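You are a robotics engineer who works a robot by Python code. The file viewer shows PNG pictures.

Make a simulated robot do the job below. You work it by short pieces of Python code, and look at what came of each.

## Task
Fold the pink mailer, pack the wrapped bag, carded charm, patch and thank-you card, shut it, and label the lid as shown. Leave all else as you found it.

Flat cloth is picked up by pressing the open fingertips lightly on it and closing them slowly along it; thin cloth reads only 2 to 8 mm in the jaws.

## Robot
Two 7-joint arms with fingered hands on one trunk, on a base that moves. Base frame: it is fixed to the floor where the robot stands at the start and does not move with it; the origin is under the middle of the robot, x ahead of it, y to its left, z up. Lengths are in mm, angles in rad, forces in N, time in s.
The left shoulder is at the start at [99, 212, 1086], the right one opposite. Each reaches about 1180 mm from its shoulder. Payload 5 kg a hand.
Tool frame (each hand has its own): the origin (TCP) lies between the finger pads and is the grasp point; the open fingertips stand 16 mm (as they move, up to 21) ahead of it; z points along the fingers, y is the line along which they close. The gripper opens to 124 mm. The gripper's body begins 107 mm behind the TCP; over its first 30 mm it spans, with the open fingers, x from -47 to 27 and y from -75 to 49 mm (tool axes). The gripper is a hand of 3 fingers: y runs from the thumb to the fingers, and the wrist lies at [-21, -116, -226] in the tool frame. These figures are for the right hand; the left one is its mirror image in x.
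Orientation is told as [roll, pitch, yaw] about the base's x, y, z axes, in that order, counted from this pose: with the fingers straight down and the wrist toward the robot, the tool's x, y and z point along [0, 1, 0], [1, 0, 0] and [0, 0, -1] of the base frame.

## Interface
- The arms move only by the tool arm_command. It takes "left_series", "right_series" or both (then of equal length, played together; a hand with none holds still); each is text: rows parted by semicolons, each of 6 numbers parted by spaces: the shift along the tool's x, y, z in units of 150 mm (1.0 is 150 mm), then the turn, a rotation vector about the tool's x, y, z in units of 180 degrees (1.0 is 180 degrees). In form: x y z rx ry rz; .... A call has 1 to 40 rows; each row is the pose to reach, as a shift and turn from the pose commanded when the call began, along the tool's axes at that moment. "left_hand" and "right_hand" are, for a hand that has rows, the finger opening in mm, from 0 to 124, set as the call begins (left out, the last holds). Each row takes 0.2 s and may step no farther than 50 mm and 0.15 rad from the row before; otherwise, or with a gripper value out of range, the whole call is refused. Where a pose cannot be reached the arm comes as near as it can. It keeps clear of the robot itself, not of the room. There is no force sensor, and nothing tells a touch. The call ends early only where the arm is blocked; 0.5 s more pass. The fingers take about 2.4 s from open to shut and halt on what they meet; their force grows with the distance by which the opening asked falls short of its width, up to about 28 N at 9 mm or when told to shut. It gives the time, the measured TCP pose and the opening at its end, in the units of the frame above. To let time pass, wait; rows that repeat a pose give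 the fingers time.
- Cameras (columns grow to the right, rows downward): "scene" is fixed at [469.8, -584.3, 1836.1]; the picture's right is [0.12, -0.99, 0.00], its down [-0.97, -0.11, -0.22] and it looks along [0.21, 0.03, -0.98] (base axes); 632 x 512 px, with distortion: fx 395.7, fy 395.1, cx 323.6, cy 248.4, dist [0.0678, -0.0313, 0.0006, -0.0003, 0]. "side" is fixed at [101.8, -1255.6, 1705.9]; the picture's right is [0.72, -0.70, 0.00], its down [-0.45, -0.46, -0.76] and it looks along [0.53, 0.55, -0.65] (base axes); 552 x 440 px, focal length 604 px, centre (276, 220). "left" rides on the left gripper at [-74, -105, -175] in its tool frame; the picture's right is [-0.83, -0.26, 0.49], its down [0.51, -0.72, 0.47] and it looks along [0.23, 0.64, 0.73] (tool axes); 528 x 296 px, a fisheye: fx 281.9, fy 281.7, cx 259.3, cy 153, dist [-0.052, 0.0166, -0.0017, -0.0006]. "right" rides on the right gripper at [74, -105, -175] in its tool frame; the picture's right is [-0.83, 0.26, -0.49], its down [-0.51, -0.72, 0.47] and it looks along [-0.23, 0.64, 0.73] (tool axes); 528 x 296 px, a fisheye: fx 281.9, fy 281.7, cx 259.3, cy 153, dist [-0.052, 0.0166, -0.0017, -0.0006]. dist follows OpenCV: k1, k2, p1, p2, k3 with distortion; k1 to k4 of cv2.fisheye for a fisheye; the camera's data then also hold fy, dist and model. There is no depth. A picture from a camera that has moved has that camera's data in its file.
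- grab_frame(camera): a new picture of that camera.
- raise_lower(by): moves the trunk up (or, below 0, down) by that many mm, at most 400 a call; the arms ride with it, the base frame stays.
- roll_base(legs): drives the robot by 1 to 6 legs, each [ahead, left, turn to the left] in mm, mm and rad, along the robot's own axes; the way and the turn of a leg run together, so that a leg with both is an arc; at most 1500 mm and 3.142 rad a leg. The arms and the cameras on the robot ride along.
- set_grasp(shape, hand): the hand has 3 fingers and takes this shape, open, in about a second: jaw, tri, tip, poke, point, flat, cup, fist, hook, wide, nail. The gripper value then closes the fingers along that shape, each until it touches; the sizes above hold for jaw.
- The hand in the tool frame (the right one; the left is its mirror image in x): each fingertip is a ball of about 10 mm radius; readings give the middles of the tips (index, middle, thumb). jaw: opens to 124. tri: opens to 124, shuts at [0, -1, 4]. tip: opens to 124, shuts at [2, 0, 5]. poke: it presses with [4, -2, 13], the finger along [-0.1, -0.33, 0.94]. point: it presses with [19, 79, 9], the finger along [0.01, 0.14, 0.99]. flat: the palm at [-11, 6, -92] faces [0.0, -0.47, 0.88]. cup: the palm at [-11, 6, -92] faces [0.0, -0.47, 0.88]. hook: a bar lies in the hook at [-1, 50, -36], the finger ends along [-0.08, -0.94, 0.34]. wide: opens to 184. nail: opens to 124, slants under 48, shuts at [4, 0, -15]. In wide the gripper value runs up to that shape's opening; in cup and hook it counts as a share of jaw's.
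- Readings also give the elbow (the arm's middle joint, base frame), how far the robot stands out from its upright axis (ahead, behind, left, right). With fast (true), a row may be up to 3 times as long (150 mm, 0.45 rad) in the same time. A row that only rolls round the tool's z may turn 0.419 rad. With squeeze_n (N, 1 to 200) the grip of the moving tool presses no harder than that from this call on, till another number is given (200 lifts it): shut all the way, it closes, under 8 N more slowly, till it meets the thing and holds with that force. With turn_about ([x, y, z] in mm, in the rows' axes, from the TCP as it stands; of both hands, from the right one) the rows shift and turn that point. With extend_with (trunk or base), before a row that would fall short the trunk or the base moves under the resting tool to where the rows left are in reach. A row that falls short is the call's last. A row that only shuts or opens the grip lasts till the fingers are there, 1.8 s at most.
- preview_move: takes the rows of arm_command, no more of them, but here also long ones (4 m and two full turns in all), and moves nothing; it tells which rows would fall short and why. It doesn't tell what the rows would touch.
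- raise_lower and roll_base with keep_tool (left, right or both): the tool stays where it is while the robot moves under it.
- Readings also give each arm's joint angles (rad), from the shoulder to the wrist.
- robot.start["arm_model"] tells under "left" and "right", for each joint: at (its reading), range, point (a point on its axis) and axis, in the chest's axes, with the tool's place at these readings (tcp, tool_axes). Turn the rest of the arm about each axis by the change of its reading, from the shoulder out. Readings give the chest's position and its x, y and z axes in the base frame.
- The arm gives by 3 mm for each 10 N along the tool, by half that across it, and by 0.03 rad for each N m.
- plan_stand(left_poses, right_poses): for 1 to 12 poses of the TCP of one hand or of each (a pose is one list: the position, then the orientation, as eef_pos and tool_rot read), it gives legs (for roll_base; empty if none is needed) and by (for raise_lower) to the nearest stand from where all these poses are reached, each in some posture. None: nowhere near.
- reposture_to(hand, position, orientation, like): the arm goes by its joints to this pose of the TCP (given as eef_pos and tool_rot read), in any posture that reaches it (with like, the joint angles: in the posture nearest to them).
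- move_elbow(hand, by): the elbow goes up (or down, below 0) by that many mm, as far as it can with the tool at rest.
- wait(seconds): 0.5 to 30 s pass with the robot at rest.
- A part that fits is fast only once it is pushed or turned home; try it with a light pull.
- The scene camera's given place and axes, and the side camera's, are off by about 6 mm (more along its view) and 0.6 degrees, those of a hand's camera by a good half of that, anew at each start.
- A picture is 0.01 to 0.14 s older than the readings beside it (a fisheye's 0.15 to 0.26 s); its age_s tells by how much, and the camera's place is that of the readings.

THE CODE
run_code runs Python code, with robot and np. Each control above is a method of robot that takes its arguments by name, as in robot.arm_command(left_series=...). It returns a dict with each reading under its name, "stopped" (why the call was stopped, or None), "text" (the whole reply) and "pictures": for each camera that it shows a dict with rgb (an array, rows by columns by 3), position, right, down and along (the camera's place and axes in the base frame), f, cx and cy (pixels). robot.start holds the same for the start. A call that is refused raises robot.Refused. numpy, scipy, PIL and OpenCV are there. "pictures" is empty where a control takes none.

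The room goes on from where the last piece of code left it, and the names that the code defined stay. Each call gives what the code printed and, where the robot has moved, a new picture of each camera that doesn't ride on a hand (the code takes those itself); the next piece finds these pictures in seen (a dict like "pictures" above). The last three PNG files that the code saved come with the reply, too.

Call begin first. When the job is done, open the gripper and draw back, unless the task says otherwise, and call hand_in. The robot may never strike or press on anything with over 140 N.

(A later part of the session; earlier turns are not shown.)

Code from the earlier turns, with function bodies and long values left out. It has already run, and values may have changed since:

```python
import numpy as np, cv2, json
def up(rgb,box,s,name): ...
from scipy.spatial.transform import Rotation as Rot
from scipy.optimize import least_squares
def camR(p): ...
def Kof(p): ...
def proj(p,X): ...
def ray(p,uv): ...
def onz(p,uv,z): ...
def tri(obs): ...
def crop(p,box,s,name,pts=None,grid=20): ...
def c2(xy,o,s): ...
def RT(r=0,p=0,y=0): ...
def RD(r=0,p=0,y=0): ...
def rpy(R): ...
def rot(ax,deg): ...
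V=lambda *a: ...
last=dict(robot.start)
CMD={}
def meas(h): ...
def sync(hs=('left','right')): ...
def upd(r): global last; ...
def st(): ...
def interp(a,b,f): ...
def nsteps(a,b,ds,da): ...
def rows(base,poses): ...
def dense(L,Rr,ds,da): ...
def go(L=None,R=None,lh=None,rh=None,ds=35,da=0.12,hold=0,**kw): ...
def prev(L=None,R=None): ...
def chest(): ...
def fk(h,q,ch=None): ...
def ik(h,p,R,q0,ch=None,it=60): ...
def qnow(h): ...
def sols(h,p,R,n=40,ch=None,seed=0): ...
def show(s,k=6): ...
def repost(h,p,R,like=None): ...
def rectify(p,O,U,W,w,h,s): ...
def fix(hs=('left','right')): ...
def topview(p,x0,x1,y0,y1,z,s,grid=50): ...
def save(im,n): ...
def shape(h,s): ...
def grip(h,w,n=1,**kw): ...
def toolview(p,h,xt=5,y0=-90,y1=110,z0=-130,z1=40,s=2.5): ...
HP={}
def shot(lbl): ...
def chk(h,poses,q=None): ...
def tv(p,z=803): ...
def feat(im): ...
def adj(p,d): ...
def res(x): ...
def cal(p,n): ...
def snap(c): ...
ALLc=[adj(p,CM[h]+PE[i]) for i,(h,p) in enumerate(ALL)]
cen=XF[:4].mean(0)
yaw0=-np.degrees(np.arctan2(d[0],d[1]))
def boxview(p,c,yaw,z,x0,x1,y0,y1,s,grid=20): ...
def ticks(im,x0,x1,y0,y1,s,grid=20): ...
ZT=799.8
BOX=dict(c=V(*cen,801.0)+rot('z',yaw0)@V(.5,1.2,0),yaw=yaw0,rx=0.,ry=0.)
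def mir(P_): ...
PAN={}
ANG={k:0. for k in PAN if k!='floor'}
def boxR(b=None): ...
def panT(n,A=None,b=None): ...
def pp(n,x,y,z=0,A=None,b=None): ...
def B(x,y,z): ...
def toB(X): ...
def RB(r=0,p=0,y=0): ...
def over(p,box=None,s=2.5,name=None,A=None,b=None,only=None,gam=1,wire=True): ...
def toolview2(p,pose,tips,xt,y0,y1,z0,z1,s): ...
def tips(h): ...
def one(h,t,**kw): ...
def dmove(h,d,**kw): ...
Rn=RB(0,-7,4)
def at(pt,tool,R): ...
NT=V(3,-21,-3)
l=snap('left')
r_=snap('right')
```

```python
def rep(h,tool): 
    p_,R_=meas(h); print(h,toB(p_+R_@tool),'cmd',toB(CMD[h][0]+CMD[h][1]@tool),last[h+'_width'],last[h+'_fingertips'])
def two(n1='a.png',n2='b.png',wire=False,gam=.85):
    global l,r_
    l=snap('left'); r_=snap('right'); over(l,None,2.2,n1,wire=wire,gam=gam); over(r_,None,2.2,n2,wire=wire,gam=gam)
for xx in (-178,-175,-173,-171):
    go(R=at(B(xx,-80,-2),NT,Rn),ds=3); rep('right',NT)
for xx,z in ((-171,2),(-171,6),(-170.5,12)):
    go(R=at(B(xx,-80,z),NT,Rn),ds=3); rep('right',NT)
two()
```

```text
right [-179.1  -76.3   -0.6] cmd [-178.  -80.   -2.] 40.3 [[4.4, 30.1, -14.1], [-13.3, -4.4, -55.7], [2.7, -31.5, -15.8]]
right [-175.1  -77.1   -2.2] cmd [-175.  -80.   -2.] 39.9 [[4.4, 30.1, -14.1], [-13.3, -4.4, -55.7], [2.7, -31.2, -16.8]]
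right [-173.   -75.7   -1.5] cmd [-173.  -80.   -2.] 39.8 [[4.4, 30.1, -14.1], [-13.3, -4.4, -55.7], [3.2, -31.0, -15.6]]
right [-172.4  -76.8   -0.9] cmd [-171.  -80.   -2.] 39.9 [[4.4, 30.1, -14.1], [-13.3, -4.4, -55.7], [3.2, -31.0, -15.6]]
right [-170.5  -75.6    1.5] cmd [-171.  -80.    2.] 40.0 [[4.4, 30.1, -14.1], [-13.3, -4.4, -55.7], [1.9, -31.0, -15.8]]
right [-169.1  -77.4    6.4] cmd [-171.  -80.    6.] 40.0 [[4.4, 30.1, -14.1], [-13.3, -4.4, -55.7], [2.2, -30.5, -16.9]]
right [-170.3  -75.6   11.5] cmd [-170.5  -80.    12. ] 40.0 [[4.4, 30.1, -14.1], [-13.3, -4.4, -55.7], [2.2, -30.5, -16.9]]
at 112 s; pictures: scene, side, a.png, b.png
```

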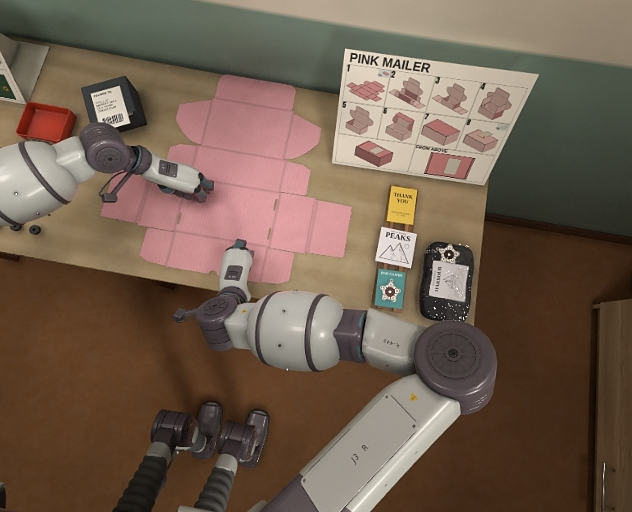

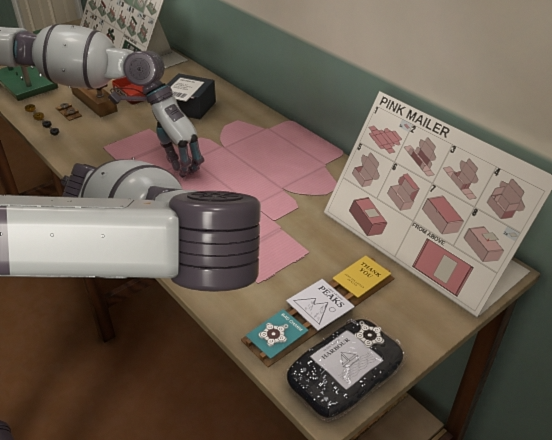

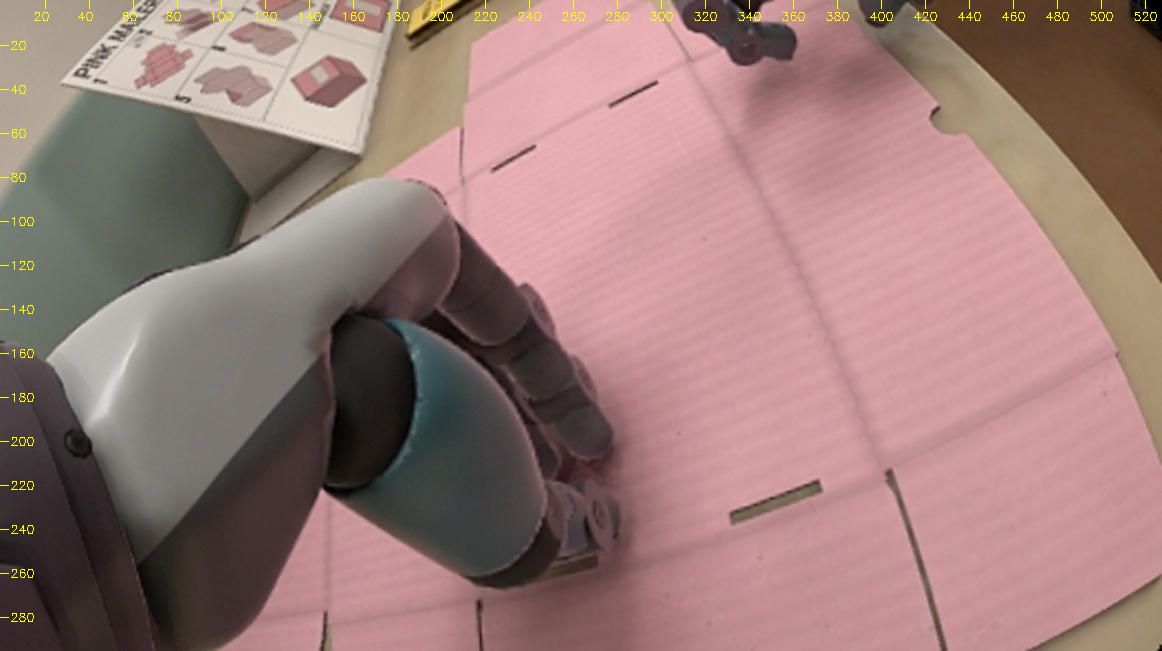

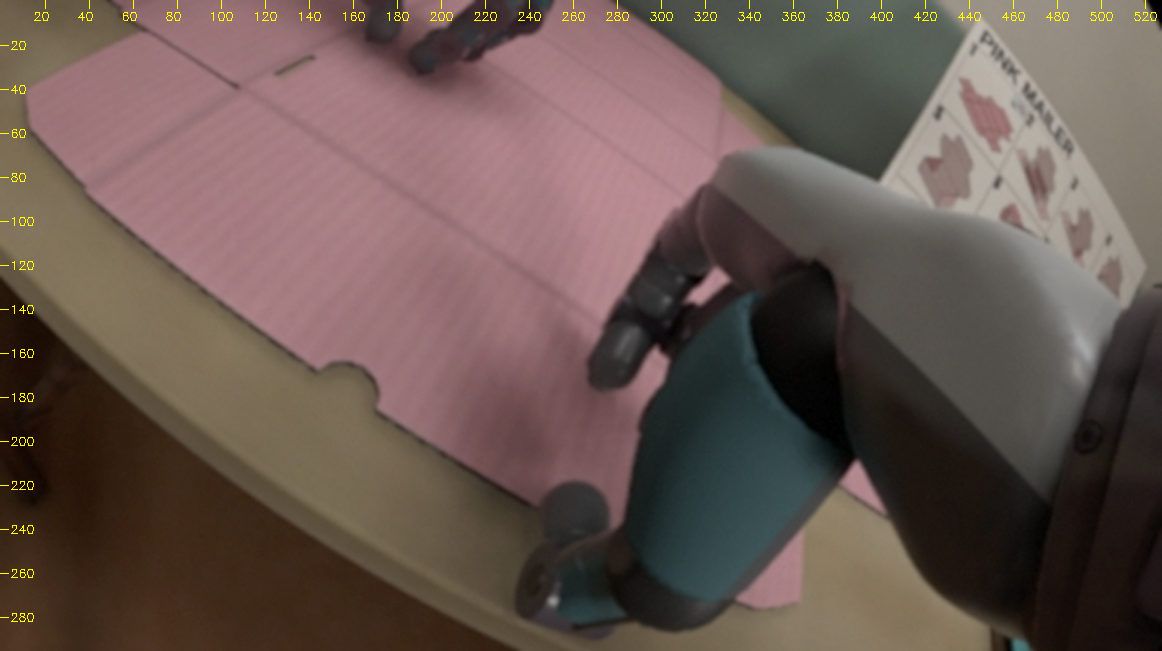

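```python
over(r_,None,2.2,'a.png'); over(l,None,2.2,'b.png'); over(cal(seen['scene'],'scene'),(80,60,380,300),4,'c.png')
```

```text
at 112 s; pictures: a.png, b.png, c.png
```

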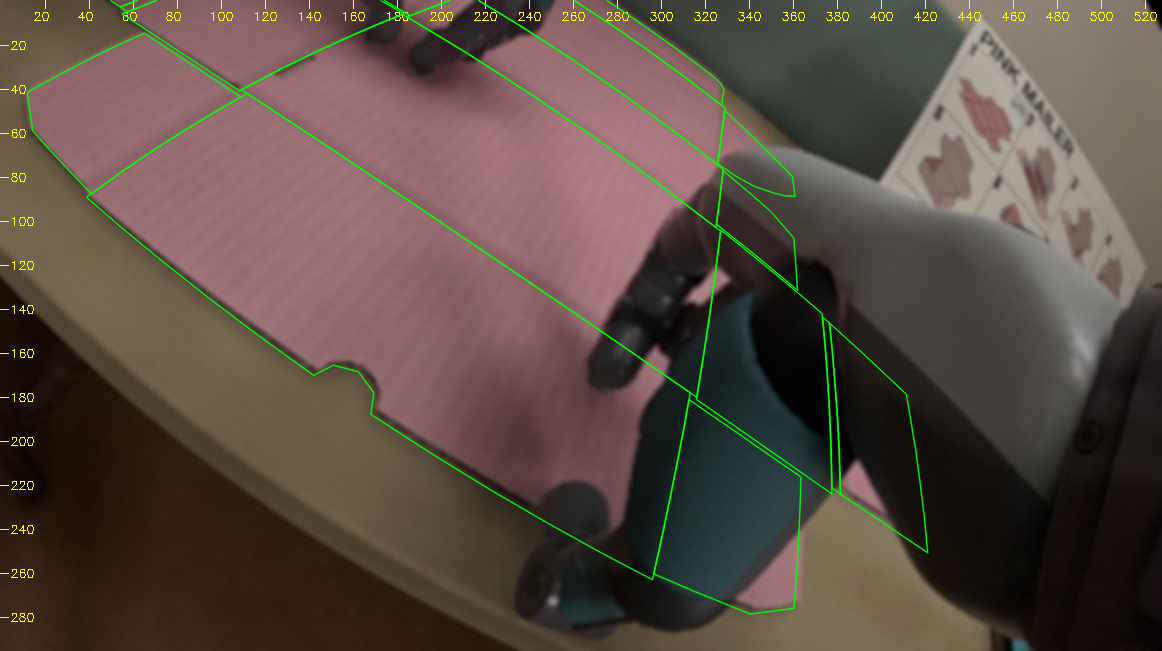

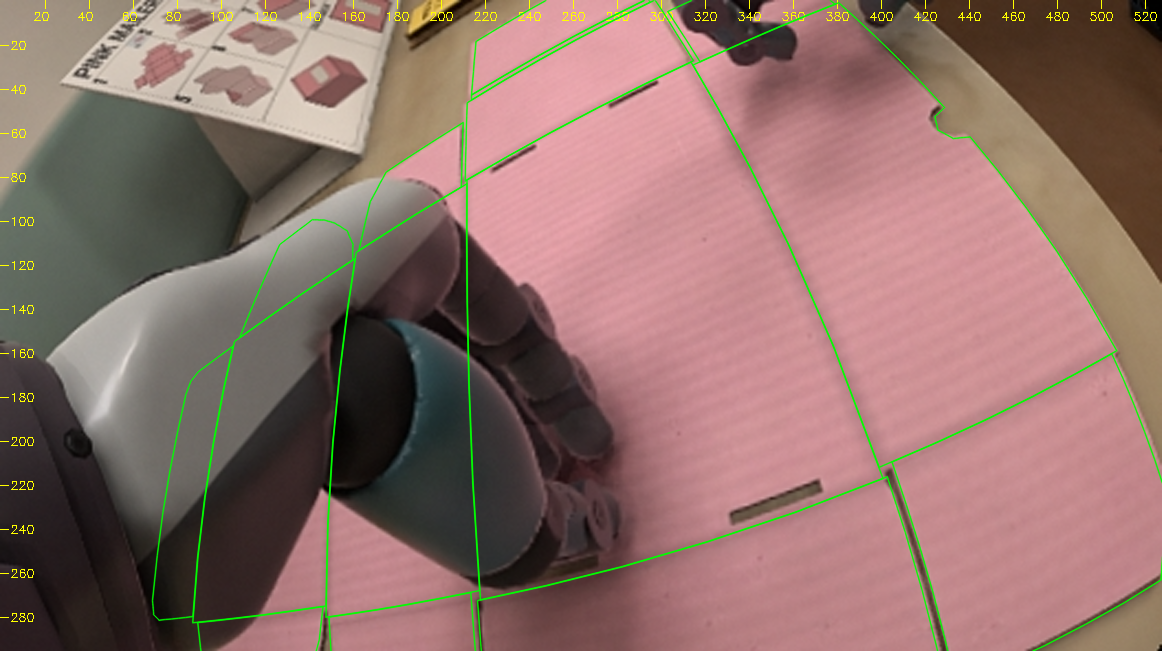

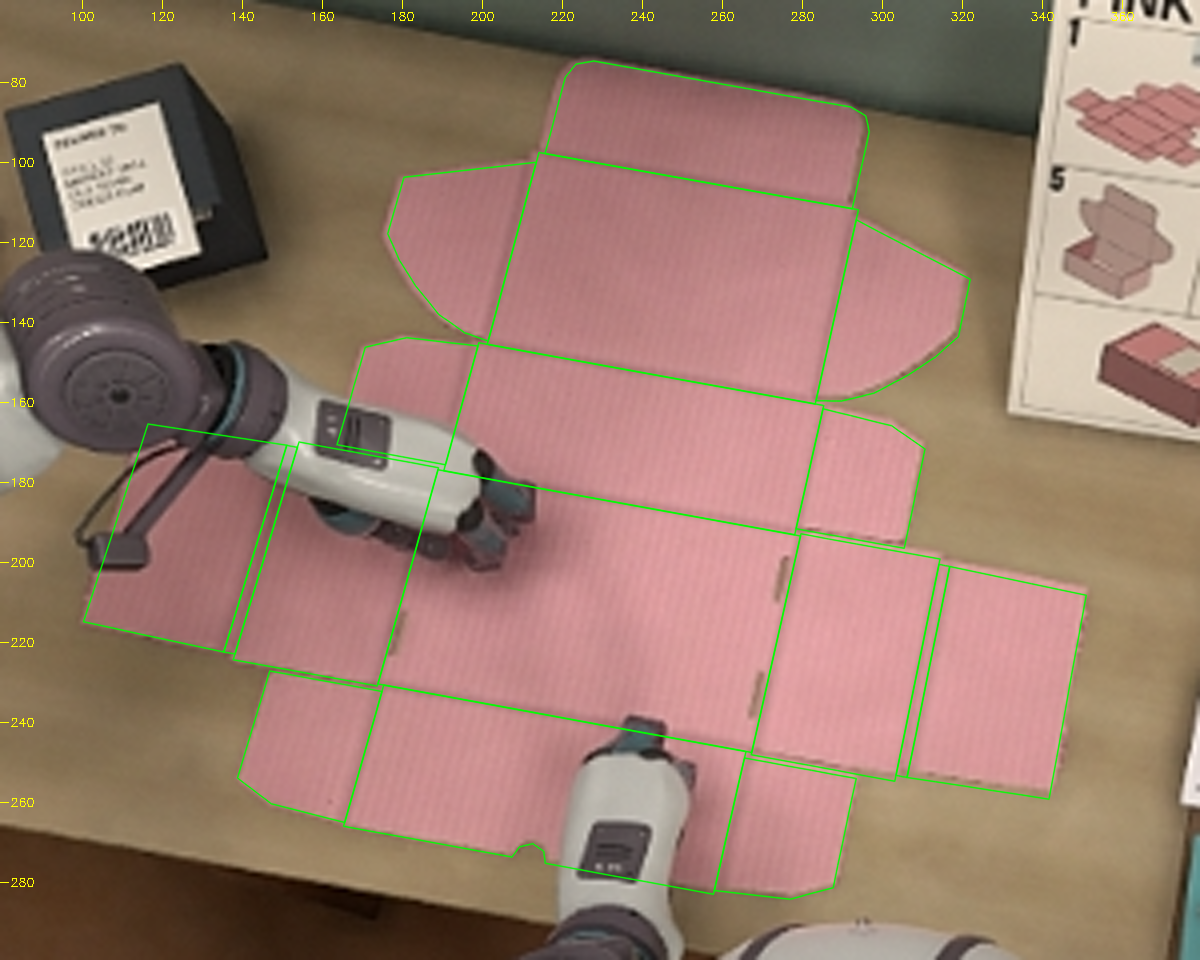

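```python
from scipy.ndimage import map_coordinates
from matplotlib.path import Path as MPath
```

```text
Traceback (most recent call last):
  File "code21", line 3, in <module>
    from matplotlib.path import Path as MPath
ModuleNotFoundError: No module named 'matplotlib'
at 112 s; pictures: none, as the robot has not moved
```

```python
from scipy.ndimage import map_coordinates
def inpoly(Q,pts):
    Q=np.array(Q,float); x,y=pts[:,0][:,None],pts[:,1][:,None]; a=Q; b=np.roll(Q,-1,0)
    c=((a[:,1]>y)!=(b[:,1]>y))&(x<(b[:,0]-a[:,0])*(y-a[:,1])/(b[:,1]-a[:,1]+1e-12)+a[:,0]); return c.sum(1)%2==1
def hidden(X,C,Ts,skip=None,eps=3):
    hid=np.zeros(len(X),bool); D=X-C; Ln=np.linalg.norm(D,axis=1)
    for n,(R,t) in Ts.items():
        if n==skip: continue
        c=R.T@(C-t); d=D@R; s=-c[2]/(d[:,2]+1e-9); ok=(s>0)&((1-s)*Ln>eps)
        if ok.any(): hid|=ok&inpoly(PAN[n][3],c[:2]+d[:,:2]*s[:,None])
    return hid
SAMP={}
for n in PAN:
    Q=np.array(PAN[n][3],float); L_=[]
    for i in range(len(Q)):
        a_,b_=Q[i],Q[(i+1)%len(Q)]; l_=np.linalg.norm(b_-a_)
        if l_<12: continue
        k=int(l_/12)
        for f in (np.arange(k)+.5)/k: L_.append(np.r_[a_+(b_-a_)*f,(b_-a_)/l_])
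    SAMP[n]=np.array(L_)
def pink(p):
    if 'pk' not in p:
        f=p['rgb'].astype(np.float32)+3; f=cv2.GaussianBlur(f,(0,0),.6)
        p['pk']=(f[...,0]+f[...,2]-2*f[...,1])/f.sum(2)*3; p['lum']=np.log(f[...,0]); p['sat']=(f[...,0]-f[...,1])/f[...,0]
    return p
def setp(keys,v,A,b):
    A=dict(A); b=dict(b); b['c']=b['c'].copy()
    for k,x_ in zip(keys,v):
        if k in('x','y','z'): b['c']['xyz'.index(k)]=x_
        elif k in b: b[k]=x_
        else: A[k]=x_
    return A,b
def getp(keys): return np.array([BOX['c']['xyz'.index(k)] if k in('x','y','z') else BOX[k] if k in BOX else ANG[k] for k in keys],float)
def fitbox(pics,keys=('x','y','yaw'),rng=(8,5,3),apply=True,pts=(),lumw=0.0):
    global ANG,BOX
    v=getp(keys); v0=v.copy()
    for rg in rng:
        A,b=setp(keys,v,ANG,BOX); Ts={n:panT(n,A,b) for n in PAN}; O=[]
        for p in pics:
            pink(p); H,W_=p['pk'].shape
            for n in PAN:
                R,t=Ts[n]; s_=SAMP[n]; X=s_[:,:2]@R[:,:2].T+t; Tn=s_[:,2:]@R[:,:2].T
                uv=proj(p,X); tv_=proj(p,X+Tn)-uv; tv_/=np.linalg.norm(tv_,axis=1)[:,None]+1e-9; nv=np.c_[-tv_[:,1],tv_[:,0]]
                ok=(uv[:,0]>3)&(uv[:,0]<W_-4)&(uv[:,1]>3)&(uv[:,1]<H-4)&~hidden(X,p['position'],Ts,n)&((X-p['position'])@p['along']>10)
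                if not ok.any(): continue
                idx=np.where(ok)[0]; ss=np.arange(-rg-2,rg+2.01,.25)
                G=uv[idx,None,:]+nv[idx,None,:]*ss[None,:,None]
                pk=map_coordinates(p['pk'],[G[...,1],G[...,0]],order=1,mode='nearest'); lu=map_coordinates(p['lum'],[G[...,1],G[...,0]],order=1,mode='nearest')
                g=np.abs(pk[:,8:]-pk[:,:-8])+lumw*np.abs(lu[:,8:]-lu[:,:-8]); so=ss[4:-4]
                good=(np.maximum(pk[:,8:],pk[:,:-8])>.17)&(np.minimum(lu[:,8:],lu[:,:-8])>np.log(75))
                g=g*good*(1-.3*np.abs(so)/rg); j=g.argmax(1); m=(g.max(1)>.1)&(np.abs(so[j])<=rg)
                if m.any(): O.append((p,n,s_[idx[m],:2],uv[idx[m]]+nv[idx[m]]*so[j[m]][:,None],nv[idx[m]]))
        def f(v_):
            A,b=setp(keys,v_,ANG,BOX); Ts={n:panT(n,A,b) for n in PAN}; out=[(v_-v0)/30]
            for p,n,q,uv,nv in O:
                R,t=Ts[n]; out.append(((proj(p,q@R[:,:2].T+t)-uv)*nv).sum(1))
            for p,n,q,uv in pts:
                R,t=Ts[n]; out.append(3*(proj(p,R[:,:2]@np.array(q,float)+t)[0]-uv))
            return np.concatenate(out)
        s=least_squares(f,v,loss='cauchy',f_scale=max(.7,rg/4),max_nfev=20); v=s.x
    print('fit',{k:round(float(x_),1) for k,x_ in zip(keys,v)},'n',len(s.fun),'med',round(float(np.median(np.abs(s.fun))),2))
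    if apply: ANG,BOX=setp(keys,v,ANG,BOX)
def fitpts(pts,keys):
    global ANG,BOX
    v0=getp(keys)
    def f(v_):
        A,b=setp(keys,v_,ANG,BOX); return np.concatenate([(v_-v0)/200]+[proj(p,pp(n,*q,0,A,b))[0]-uv for p,n,q,uv in pts])
    s=least_squares(f,v0); ANG,BOX=setp(keys,s.x,ANG,BOX); print({k:round(float(x_),1) for k,x_ in zip(keys,s.x)},np.abs(s.fun[len(keys):]).reshape(-1,2).max(1))
def over(p,box=None,s=2.5,name=None,A=None,b=None,only=None,gam=1,wire=True):
    h,w=p['rgb'].shape[:2]; box=box or (0,0,w,h); im=crop(p,box,s,None)
    if gam!=1: im=((im/255.)**gam*255).astype(np.uint8)
    Ts={n:panT(n,A,b) for n in PAN}
    for n in (only or PAN) if wire else []:
        R,t=Ts[n]; Q=np.array(PAN[n][3],float); Q=np.vstack([np.linspace(Q[i],Q[(i+1)%len(Q)],max(2,int(np.linalg.norm(Q[i]-Q[(i+1)%len(Q)])/4))) for i in range(len(Q))])
        X=Q@R[:,:2].T+t; ok=((X-p['position'])@p['along']>10)&~hidden(X,p['position'],Ts,n)
        for u,v in (proj(p,X[ok])-np.array(box[:2])+.5)*s if ok.any() else []: cv2.circle(im,(int(u),int(v)),1,(0,255,0),-1)
    if name: save(im,name)
    return im
def fx(): 
    global sc_,sd_
    sc_=snap('scene'); sd_=snap('side')
print(BOX); fx(); fitbox([sc_,sd_,l,r_],('x','y','yaw','F'))
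go(R=at(B(-183,-50,15),NT,Rn))
dmove('left',(0,0,20)); grip('left',124)
go(L=[(B(25,20,40),RB(0,0,-90)),(B(25,20,26),RB(0,0,-90))]); fix(['left'])
for z in (20,17,14):
    go(L=(B(25,20,z),RB(0,0,-90)),ds=8); print(z,toB(meas('left')[0]),last['left_fingertips'],tips('left')[:,2])
st(); print(last['left_elbow'])
```

```text
{'c': array([ 767.4, -291.5,  801. ]), 'yaw': np.float64(-4.113573969698987), 'rx': 0.0, 'ry': 0.0}
fit {'x': 768.2, 'y': -291.9, 'yaw': -3.4, 'F': 0.7} n 454 med 0.31
20 [24.6 18.8 20.3] [[-9.3, 71.3, 4.4], [16.4, 72.0, 5.1], [0.1, -71.9, 1.8]] [815.7 815.  818.3]
17 [25.9 19.4 18.1] [[-9.3, 71.3, 4.4], [16.4, 72.0, 5.1], [0.1, -71.9, 1.8]] [813.6 813.  816. ]
14 [24.4 18.5 17. ] [[-9.3, 71.3, 4.4], [16.4, 72.0, 5.1], [0.1, -71.9, 1.8]] [813.1 812.6 814.2]
left [ 793.7 -274.9  816.8] [  0.2  -0.6 -93.4] w 118.8 jaw err [-0.7 -1.5  3. ] 0.7
right [ 606.  -329.9  815. ] [ 0.3 -6.6 -0.5] w 40.0 nail err [2.2 4.  0.6] 0.6
t 122.1 stopped None
[536.1, 177.5, 1087.6]
at 122 s; pictures: scene, side
```

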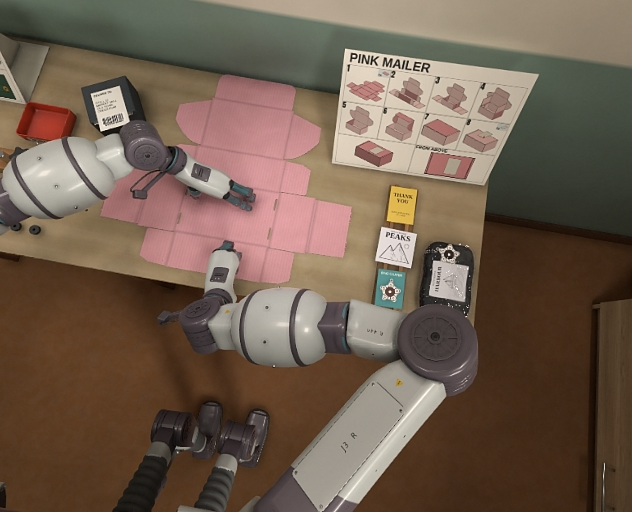

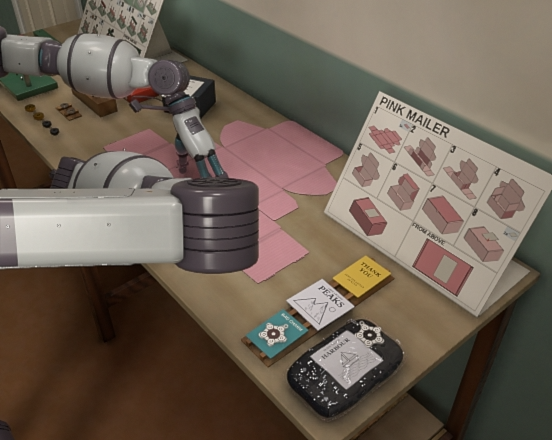

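```python
go(L=(B(25,20,12),RB(0,0,-90)),ds=8)
Rn=RB(0,-7,2)
go(R=at(B(-183,-50,10),NT,Rn)); fix(['right']); 
go(R=at(B(-183,-50,-2),NT,Rn),ds=4); rep('right',NT)
for xx in (-176,-173,-171,-169):
    go(R=at(B(xx,-50,-2),NT,Rn),ds=3); rep('right',NT)
r0=snap('right')
for xx,z in ((-169,3),(-168.5,8),(-167.5,14)):
    go(R=at(B(xx,-50,z),NT,Rn),ds=3); rep('right',NT)
two(); fx(); fitbox([sc_,sd_,l,r_],('x','y','yaw','F')); st()
```

```text
right [-181.8  -51.7   -1.9] cmd [-183.  -50.   -2.] 40.0 [[4.4, 30.1, -14.1], [-13.3, -4.4, -55.7], [2.1, -29.5, -17.3]]
right [-177.4  -50.8   -1.4] cmd [-176.  -50.   -2.] 40.0 [[4.4, 30.1, -14.1], [-13.3, -4.4, -55.7], [3.1, -31.3, -15.9]]
right [-174.5  -52.    -2. ] cmd [-173.  -50.   -2.] 40.0 [[4.4, 30.1, -14.1], [-13.3, -4.4, -55.7], [3.1, -31.3, -15.9]]
right [-172.9  -50.3   -0.1] cmd [-171.  -50.   -2.] 40.0 [[4.4, 30.1, -14.1], [-13.3, -4.4, -55.7], [3.1, -31.3, -15.9]]
right [-172.4  -50.6    0.2] cmd [-169.  -50.   -2.] 40.1 [[4.4, 30.1, -14.1], [-13.3, -4.4, -55.7], [3.0, -32.4, -15.9]]
right [-170.2  -51.     3. ] cmd [-169.  -50.    3.] 40.0 [[4.4, 30.1, -14.1], [-13.3, -4.4, -55.7], [3.0, -32.4, -15.9]]
right [-170.4  -51.3    8.8] cmd [-168.5  -50.     8. ] 40.3 [[4.4, 30.1, -14.1], [-13.3, -4.4, -55.7], [3.0, -31.0, -16.2]]
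right [-167.9  -50.4   15. ] cmd [-167.5  -50.    14. ] 39.6 [[4.4, 30.1, -14.1], [-13.3, -4.4, -55.7], [3.0, -31.0, -16.2]]
fit {'x': 770.4, 'y': -292.1, 'yaw': -3.2, 'F': -0.8} n 457 med 0.46
left [ 795.4 -276.2  817.5] [  0.3  -1.  -93.3] w 118.8 jaw err [ 1.  -2.8  5.7] 1.0
right [ 618.8 -335.7  814.4] [ 0.2 -7.2 -1.4] w 39.6 nail err [-0.4 -0.4  1. ] 0.2
t 130.4 stopped None
at 130 s; pictures: scene, side, a.png, b.png
```

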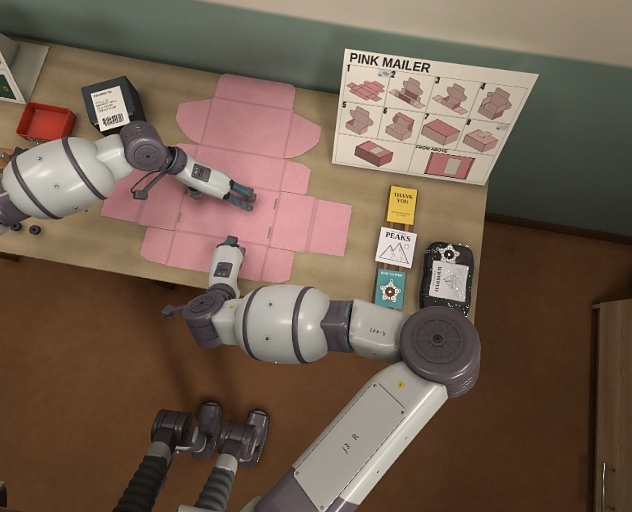

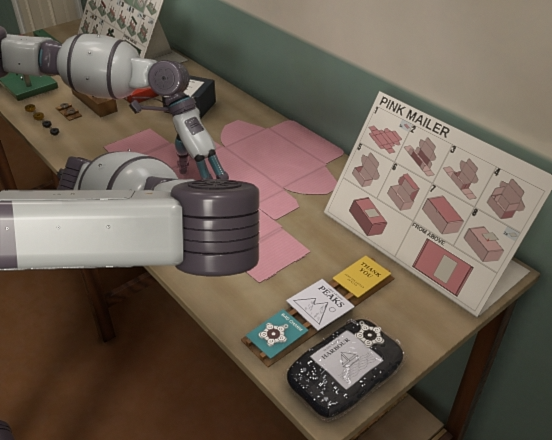

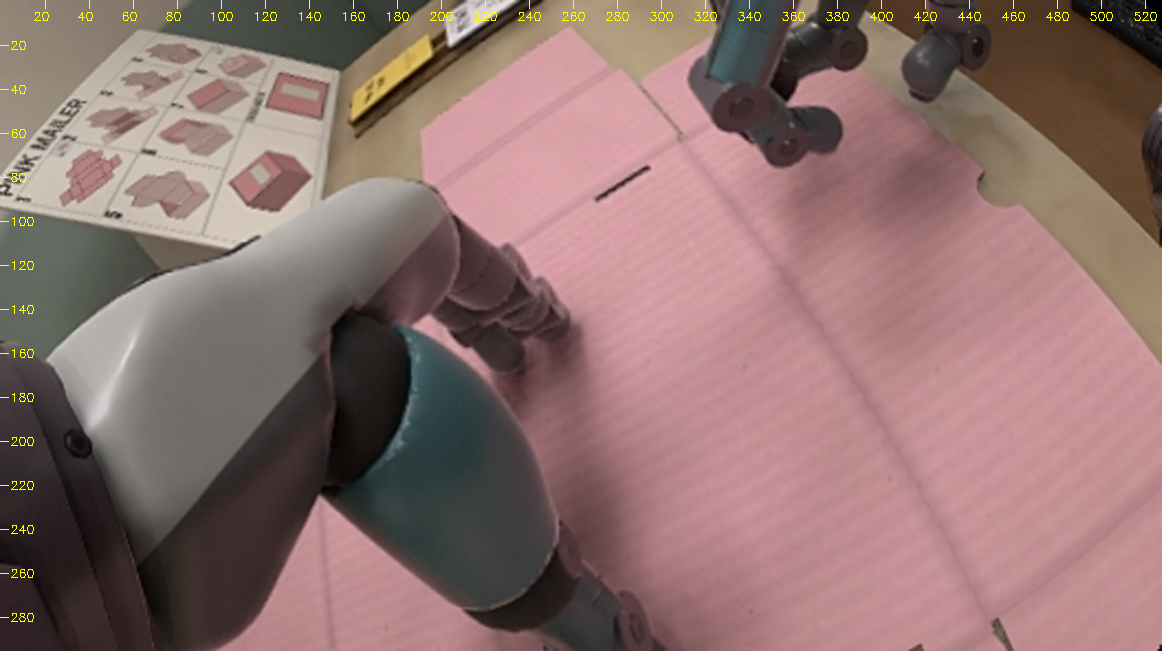

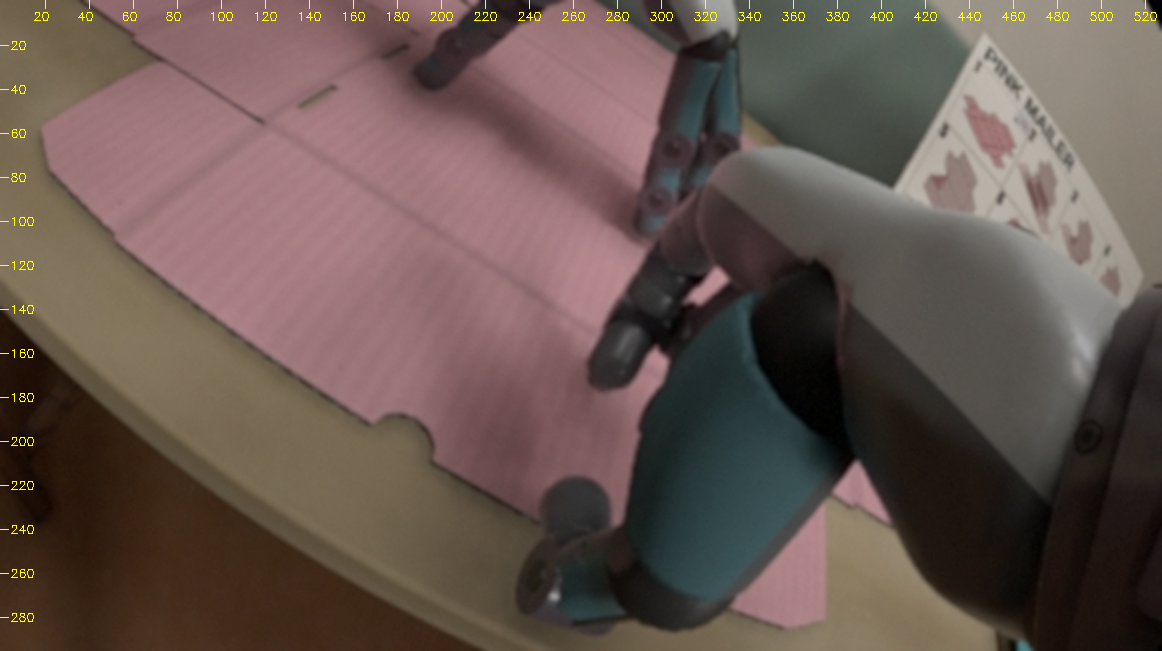

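```python
go(L=(B(25,20,110),RB(0,0,-90)),R=(B(-150,-150,150),RB(0,0,20)))
shape('right','jaw')
r=upd(robot.roll_base(legs=[[-200,0,0]])); sync(); st(); print(last['robot x, y, heading'],last['left_elbow'],last['right_elbow'])
two(); fx(); fitbox([sc_,sd_,l,r_],('x','y','yaw'))
save(np.vstack([topview(p,500,620,-800,100,ZT,1.5) for p in (ALLc[-2],ALLc[4],ALLc[8],ALLc[11])]),'c.png')
```

```text
left [ 601.1 -262.9  910.5] [  0.1  -0.1 -92.9] w 123.4 jaw err [0. 0. 0.] 0.0
right [ 414.4 -423.   949.8] [ 0.  -0.1 16.9] w 117.7 jaw err [0. 0. 0.] 0.0
t 135.2 stopped None
[-166.2, -232.3, -0.057] [348.6, 195.1, 1137.1] [125.2, -865.9, 1283.8]
fit {'x': 771.4, 'y': -291.5, 'yaw': -3.4} n 460 med 0.27
at 137 s; pictures: scene, side, a.png, b.png, c.png
```

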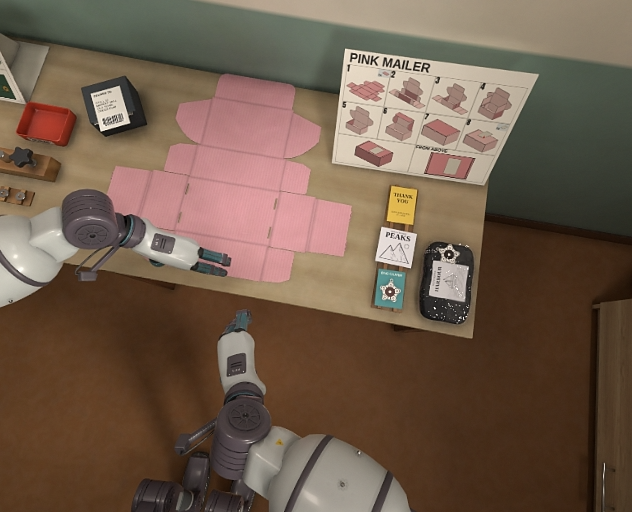

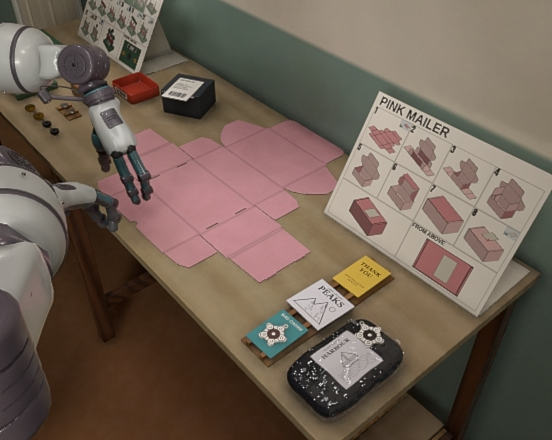

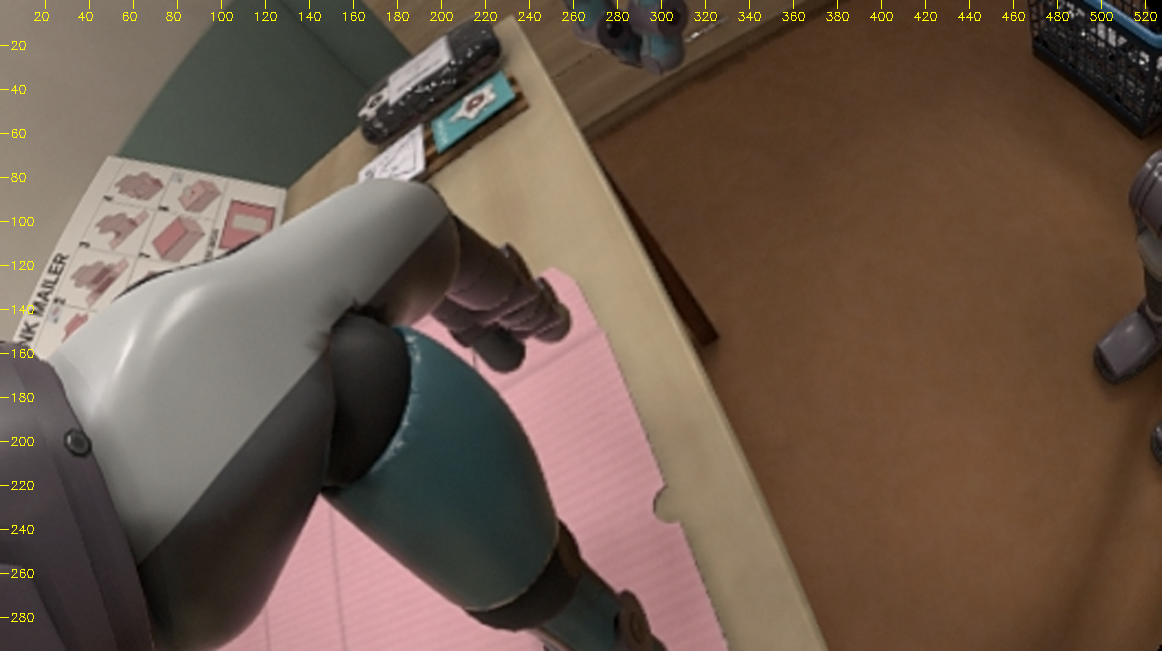

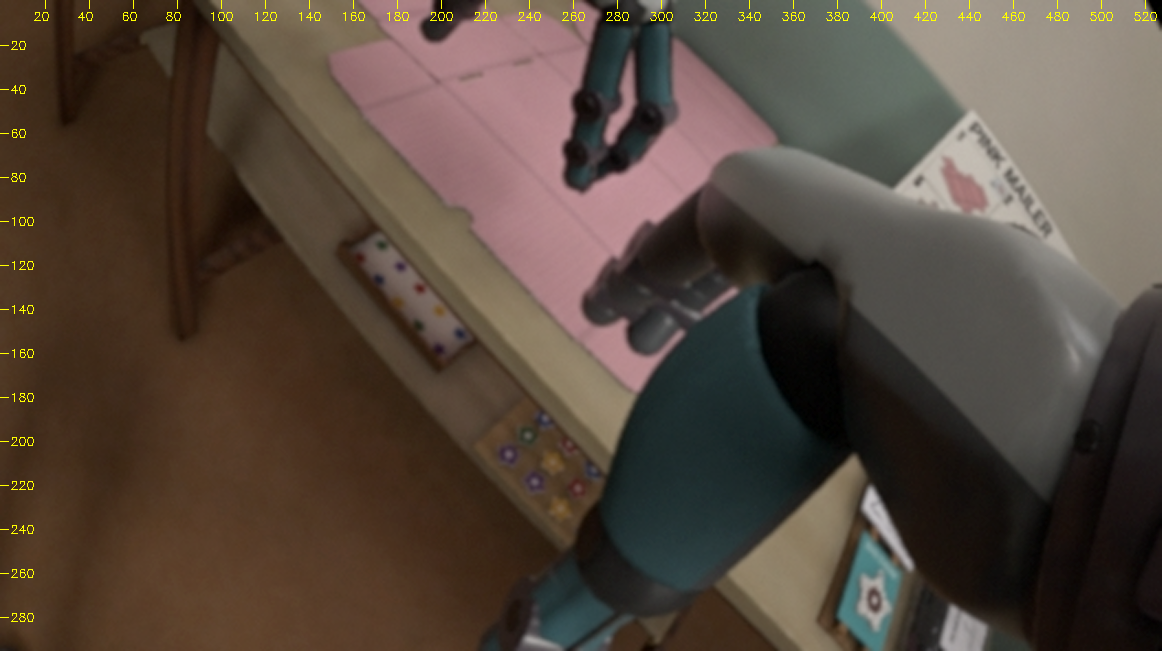

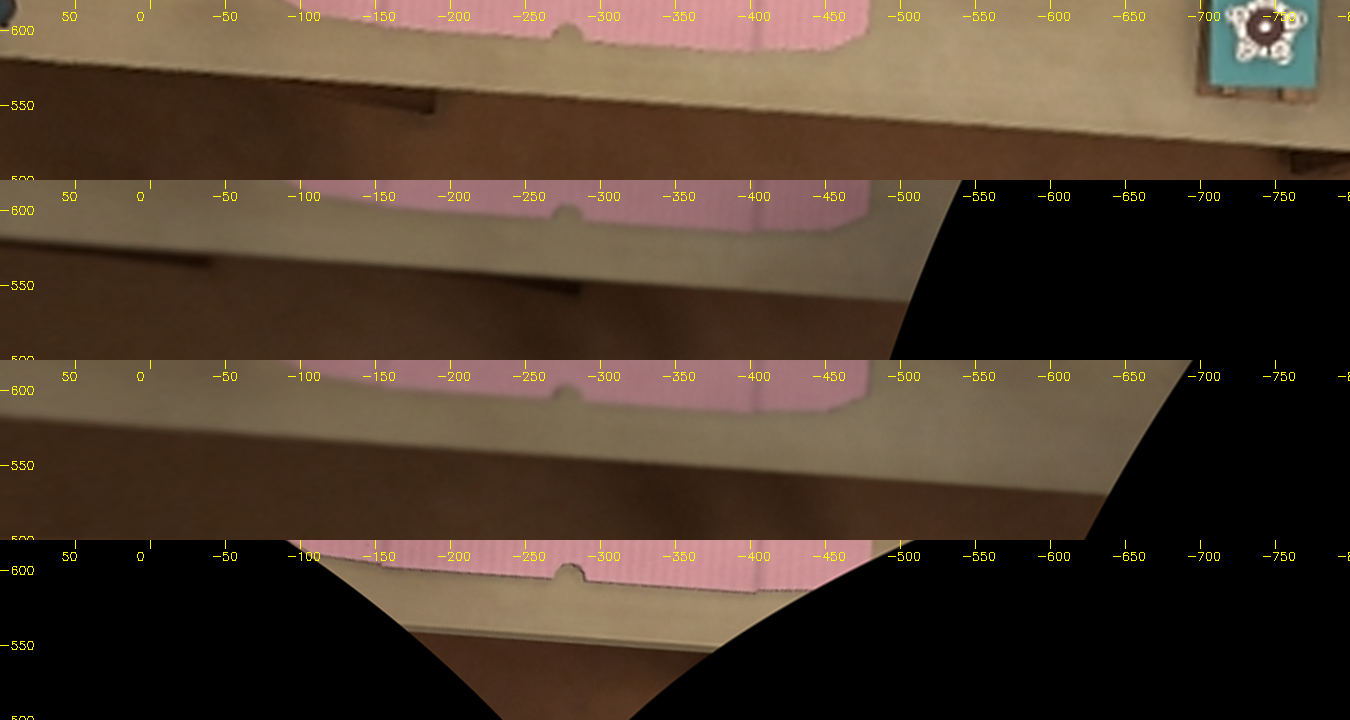

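```python
def edge_x(y): return 555.5+0.069*(y+300)
def moveto(h,t,via=None,**kw):
    one(h,(list(via) if via else [])+[t],**kw); fix([h])
moveto('left',(B(40,0,35),RB(0,1,-90)),via=[(B(40,0,90),RB(0,1,-90))])
go(L=(B(40,0,15),RB(0,1,-90)),ds=6); st()
p0=CMD['left']
go(L=(p0[0]+rot('z',-3.95)@V(-100,0,0),rot('z',-.5)@p0[1]),ds=8); st()
BOX['c']=BOX['c']+rot('z',-3.95)@V(-100,0,0); BOX['yaw']=-3.9
two(); fx(); fitbox([sc_,sd_,l,r_],('x','y','yaw','F')); over(sc_,(80,60,380,340),4,'c.png')
```

```text
left [ 803.  -291.7  873.4] [  0.1   0.9 -93.1] w 123.4 jaw err [-8.3  2.2 58.6] 0.3
right [ 413.2 -421.6  951.1] [ 0.  -0.2 16.9] w 117.7 jaw err [-1.2  1.4  1.3] 0.1
t 143.8 stopped None
left [ 703.2 -286.2  873.8] [  0.3   1.2 -93.6] w 123.4 jaw err [-8.3  0.8 59. ] 0.5
right [ 413.  -421.3  951.3] [ 0.  -0.2 16.9] w 117.7 jaw err [-1.4  1.7  1.5] 0.1
t 146.8 stopped None
fit {'x': 674.0, 'y': -288.4, 'yaw': -3.3, 'F': 107.7} n 305 med 0.28
at 148 s; pictures: scene, side, a.png, b.png, c.png
```

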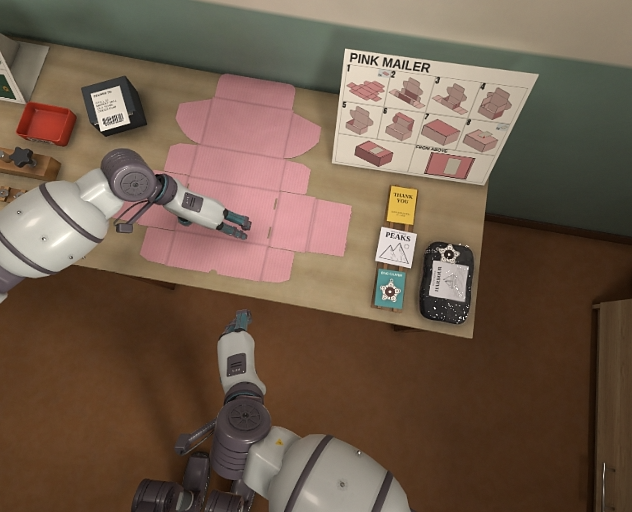

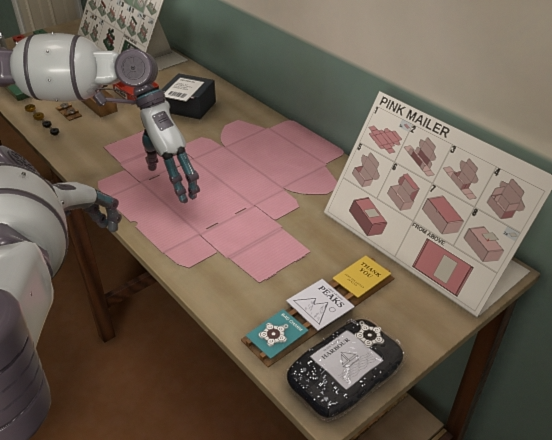

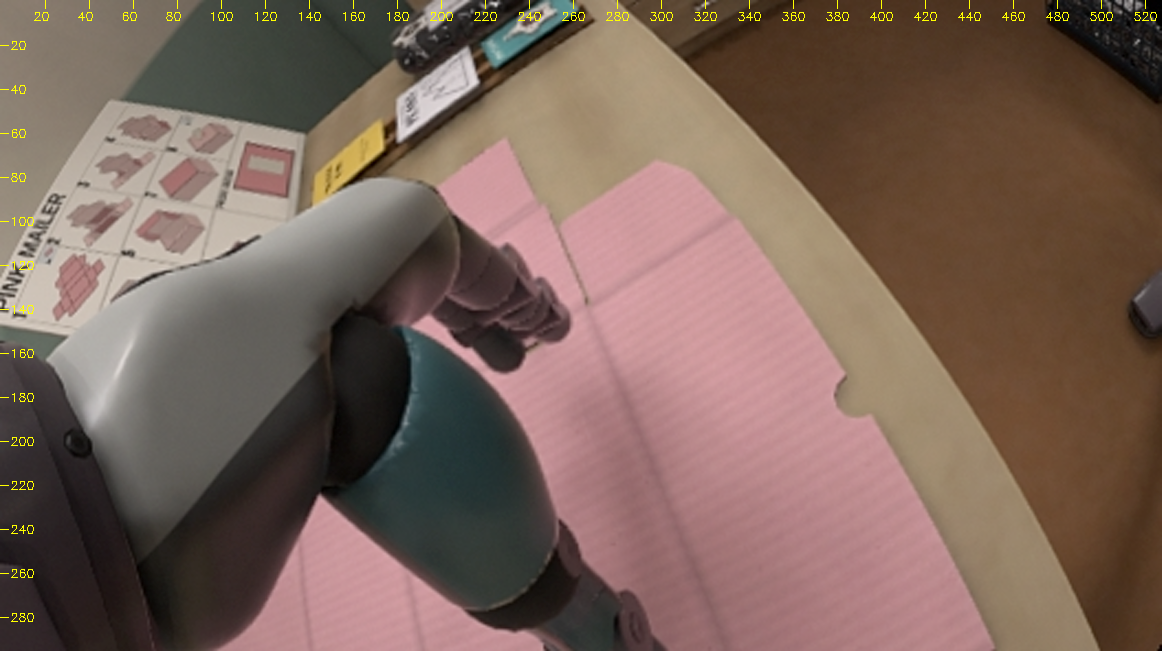

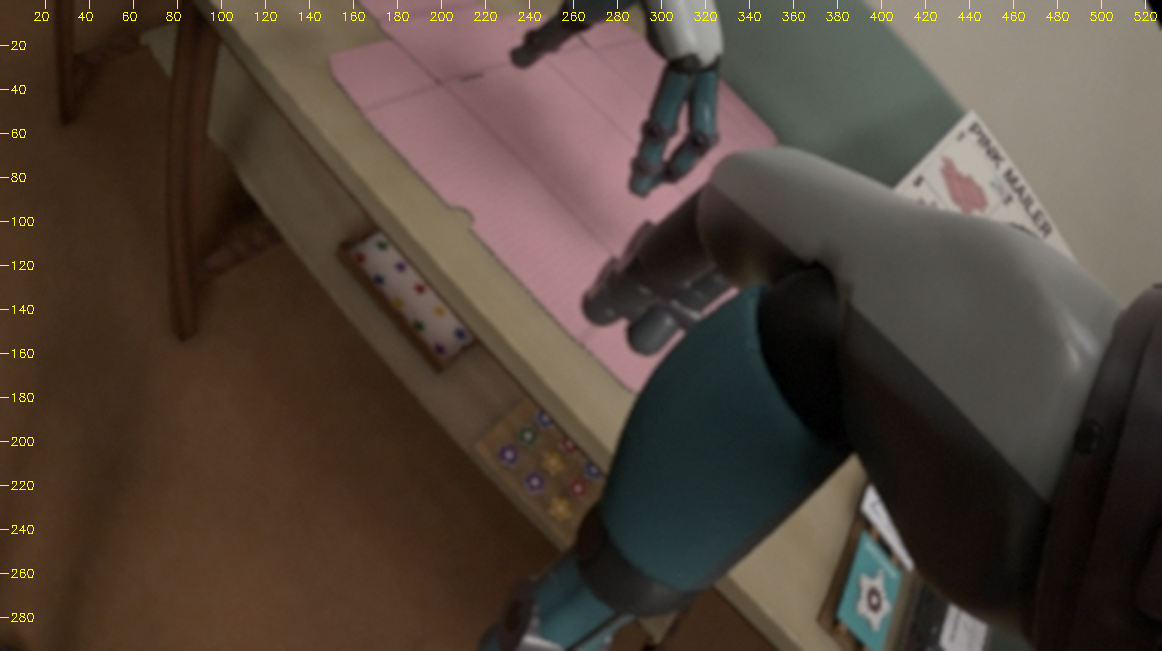

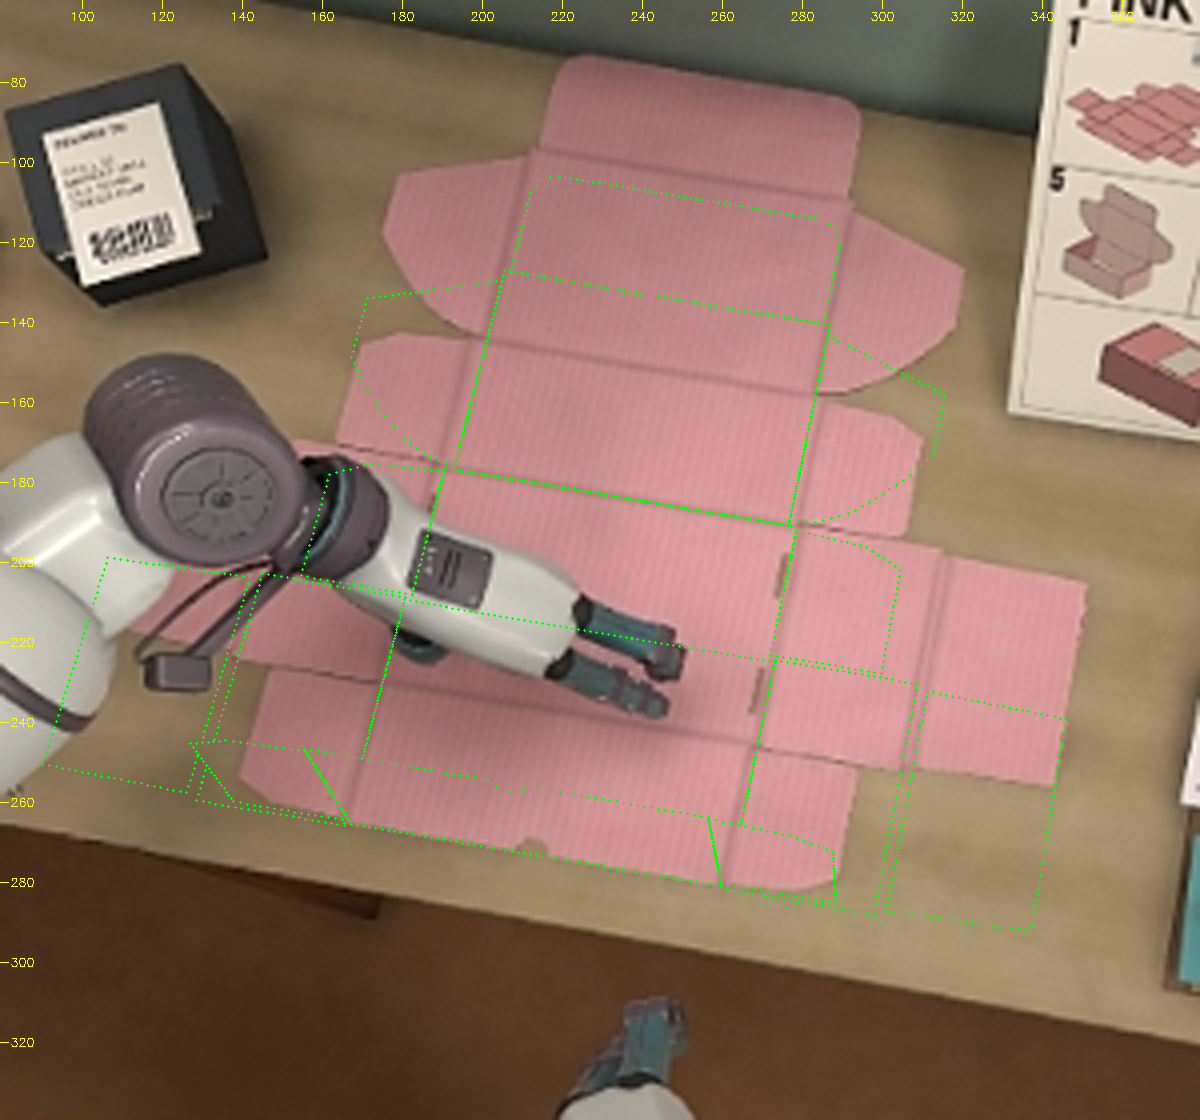

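```python
BOX['c']=V(771.4,-291.5,801); BOX['yaw']=-3.4; ANG['F']=0.
print(ik('left',B(40,0,15),RB(0,1,-90),qnow('left'))[1])
sync()
r=prev(L=(B(40,0,35),RB(0,1,-90)))
LOG=[]
def go(L=None,R=None,lh=None,rh=None,ds=35,da=0.12,hold=0,tol=12,**kw):
    D=dense(L,R,ds,da)
    for h in D: D[h]+=[D[h][-1]]*hold
    n=len(list(D.values())[0]); i=0
    while i<n:
        m=min(40,n-i)
        for h in D:
            for j in range(m):
                if np.linalg.norm(Rot.from_matrix(CMD[h][1].T@D[h][i+j][1]).as_rotvec())>2.9: m=j;break
        a=dict(kw)
        for h in D: a[h+'_series']=rows(CMD[h],D[h][i:i+m])
        if lh is not None: a['left_hand']=lh
        if rh is not None: a['right_hand']=rh
        r=upd(robot.arm_command(**a)); LOG.append(r['text'])
        for h in D: CMD[h]=D[h][i+m-1]
        extra=[x_ for x_ in r['text'].split('\n') if x_.split(':')[0] not in robot.start]
        bad=[h for h in D if np.linalg.norm(meas(h)[0]-CMD[h][0])>tol]
        if extra: print('NOTE',extra)
        if r['stopped'] or bad:
            print('STOPPED:',r['stopped'],{h:meas(h)[0]-CMD[h][0] for h in D}); sync(list(D)); raise RuntimeError('move fell short')
        i+=m
    return True
r=upd(robot.roll_base(legs=[[80,0,0]])); sync(); print(last['robot x, y, heading'],last['chest position'])
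chk('left',[(B(30,0,15),RB(0,1,-90))])
```

```text
False
left hand would fall short: row 1 (row 1: the arm is stretched; short by 15.0 mm and 0.0 rad; the last pose is in reach with the trunk moved by -50.0 mm; with extend_with the robot looks for a place from which the rows are in reach)
left fingertips at the last pose, as now bent (base frame): [[797.0, -364.0, 830.0], [822.0, -366.0, 829.0], [815.0, -222.0, 834.0]]
[-83.6, -238.9, -0.049] [-24.8, -243.0, 1215.4]
left True [1.83, 0.32, -1.42, 0.93, 1.89, -1.15, -1.12] elb [ 461.5   59.  1091.3] wr [ 829.3 -183.  1042.3]
at 152 s; pictures: scene, side
```

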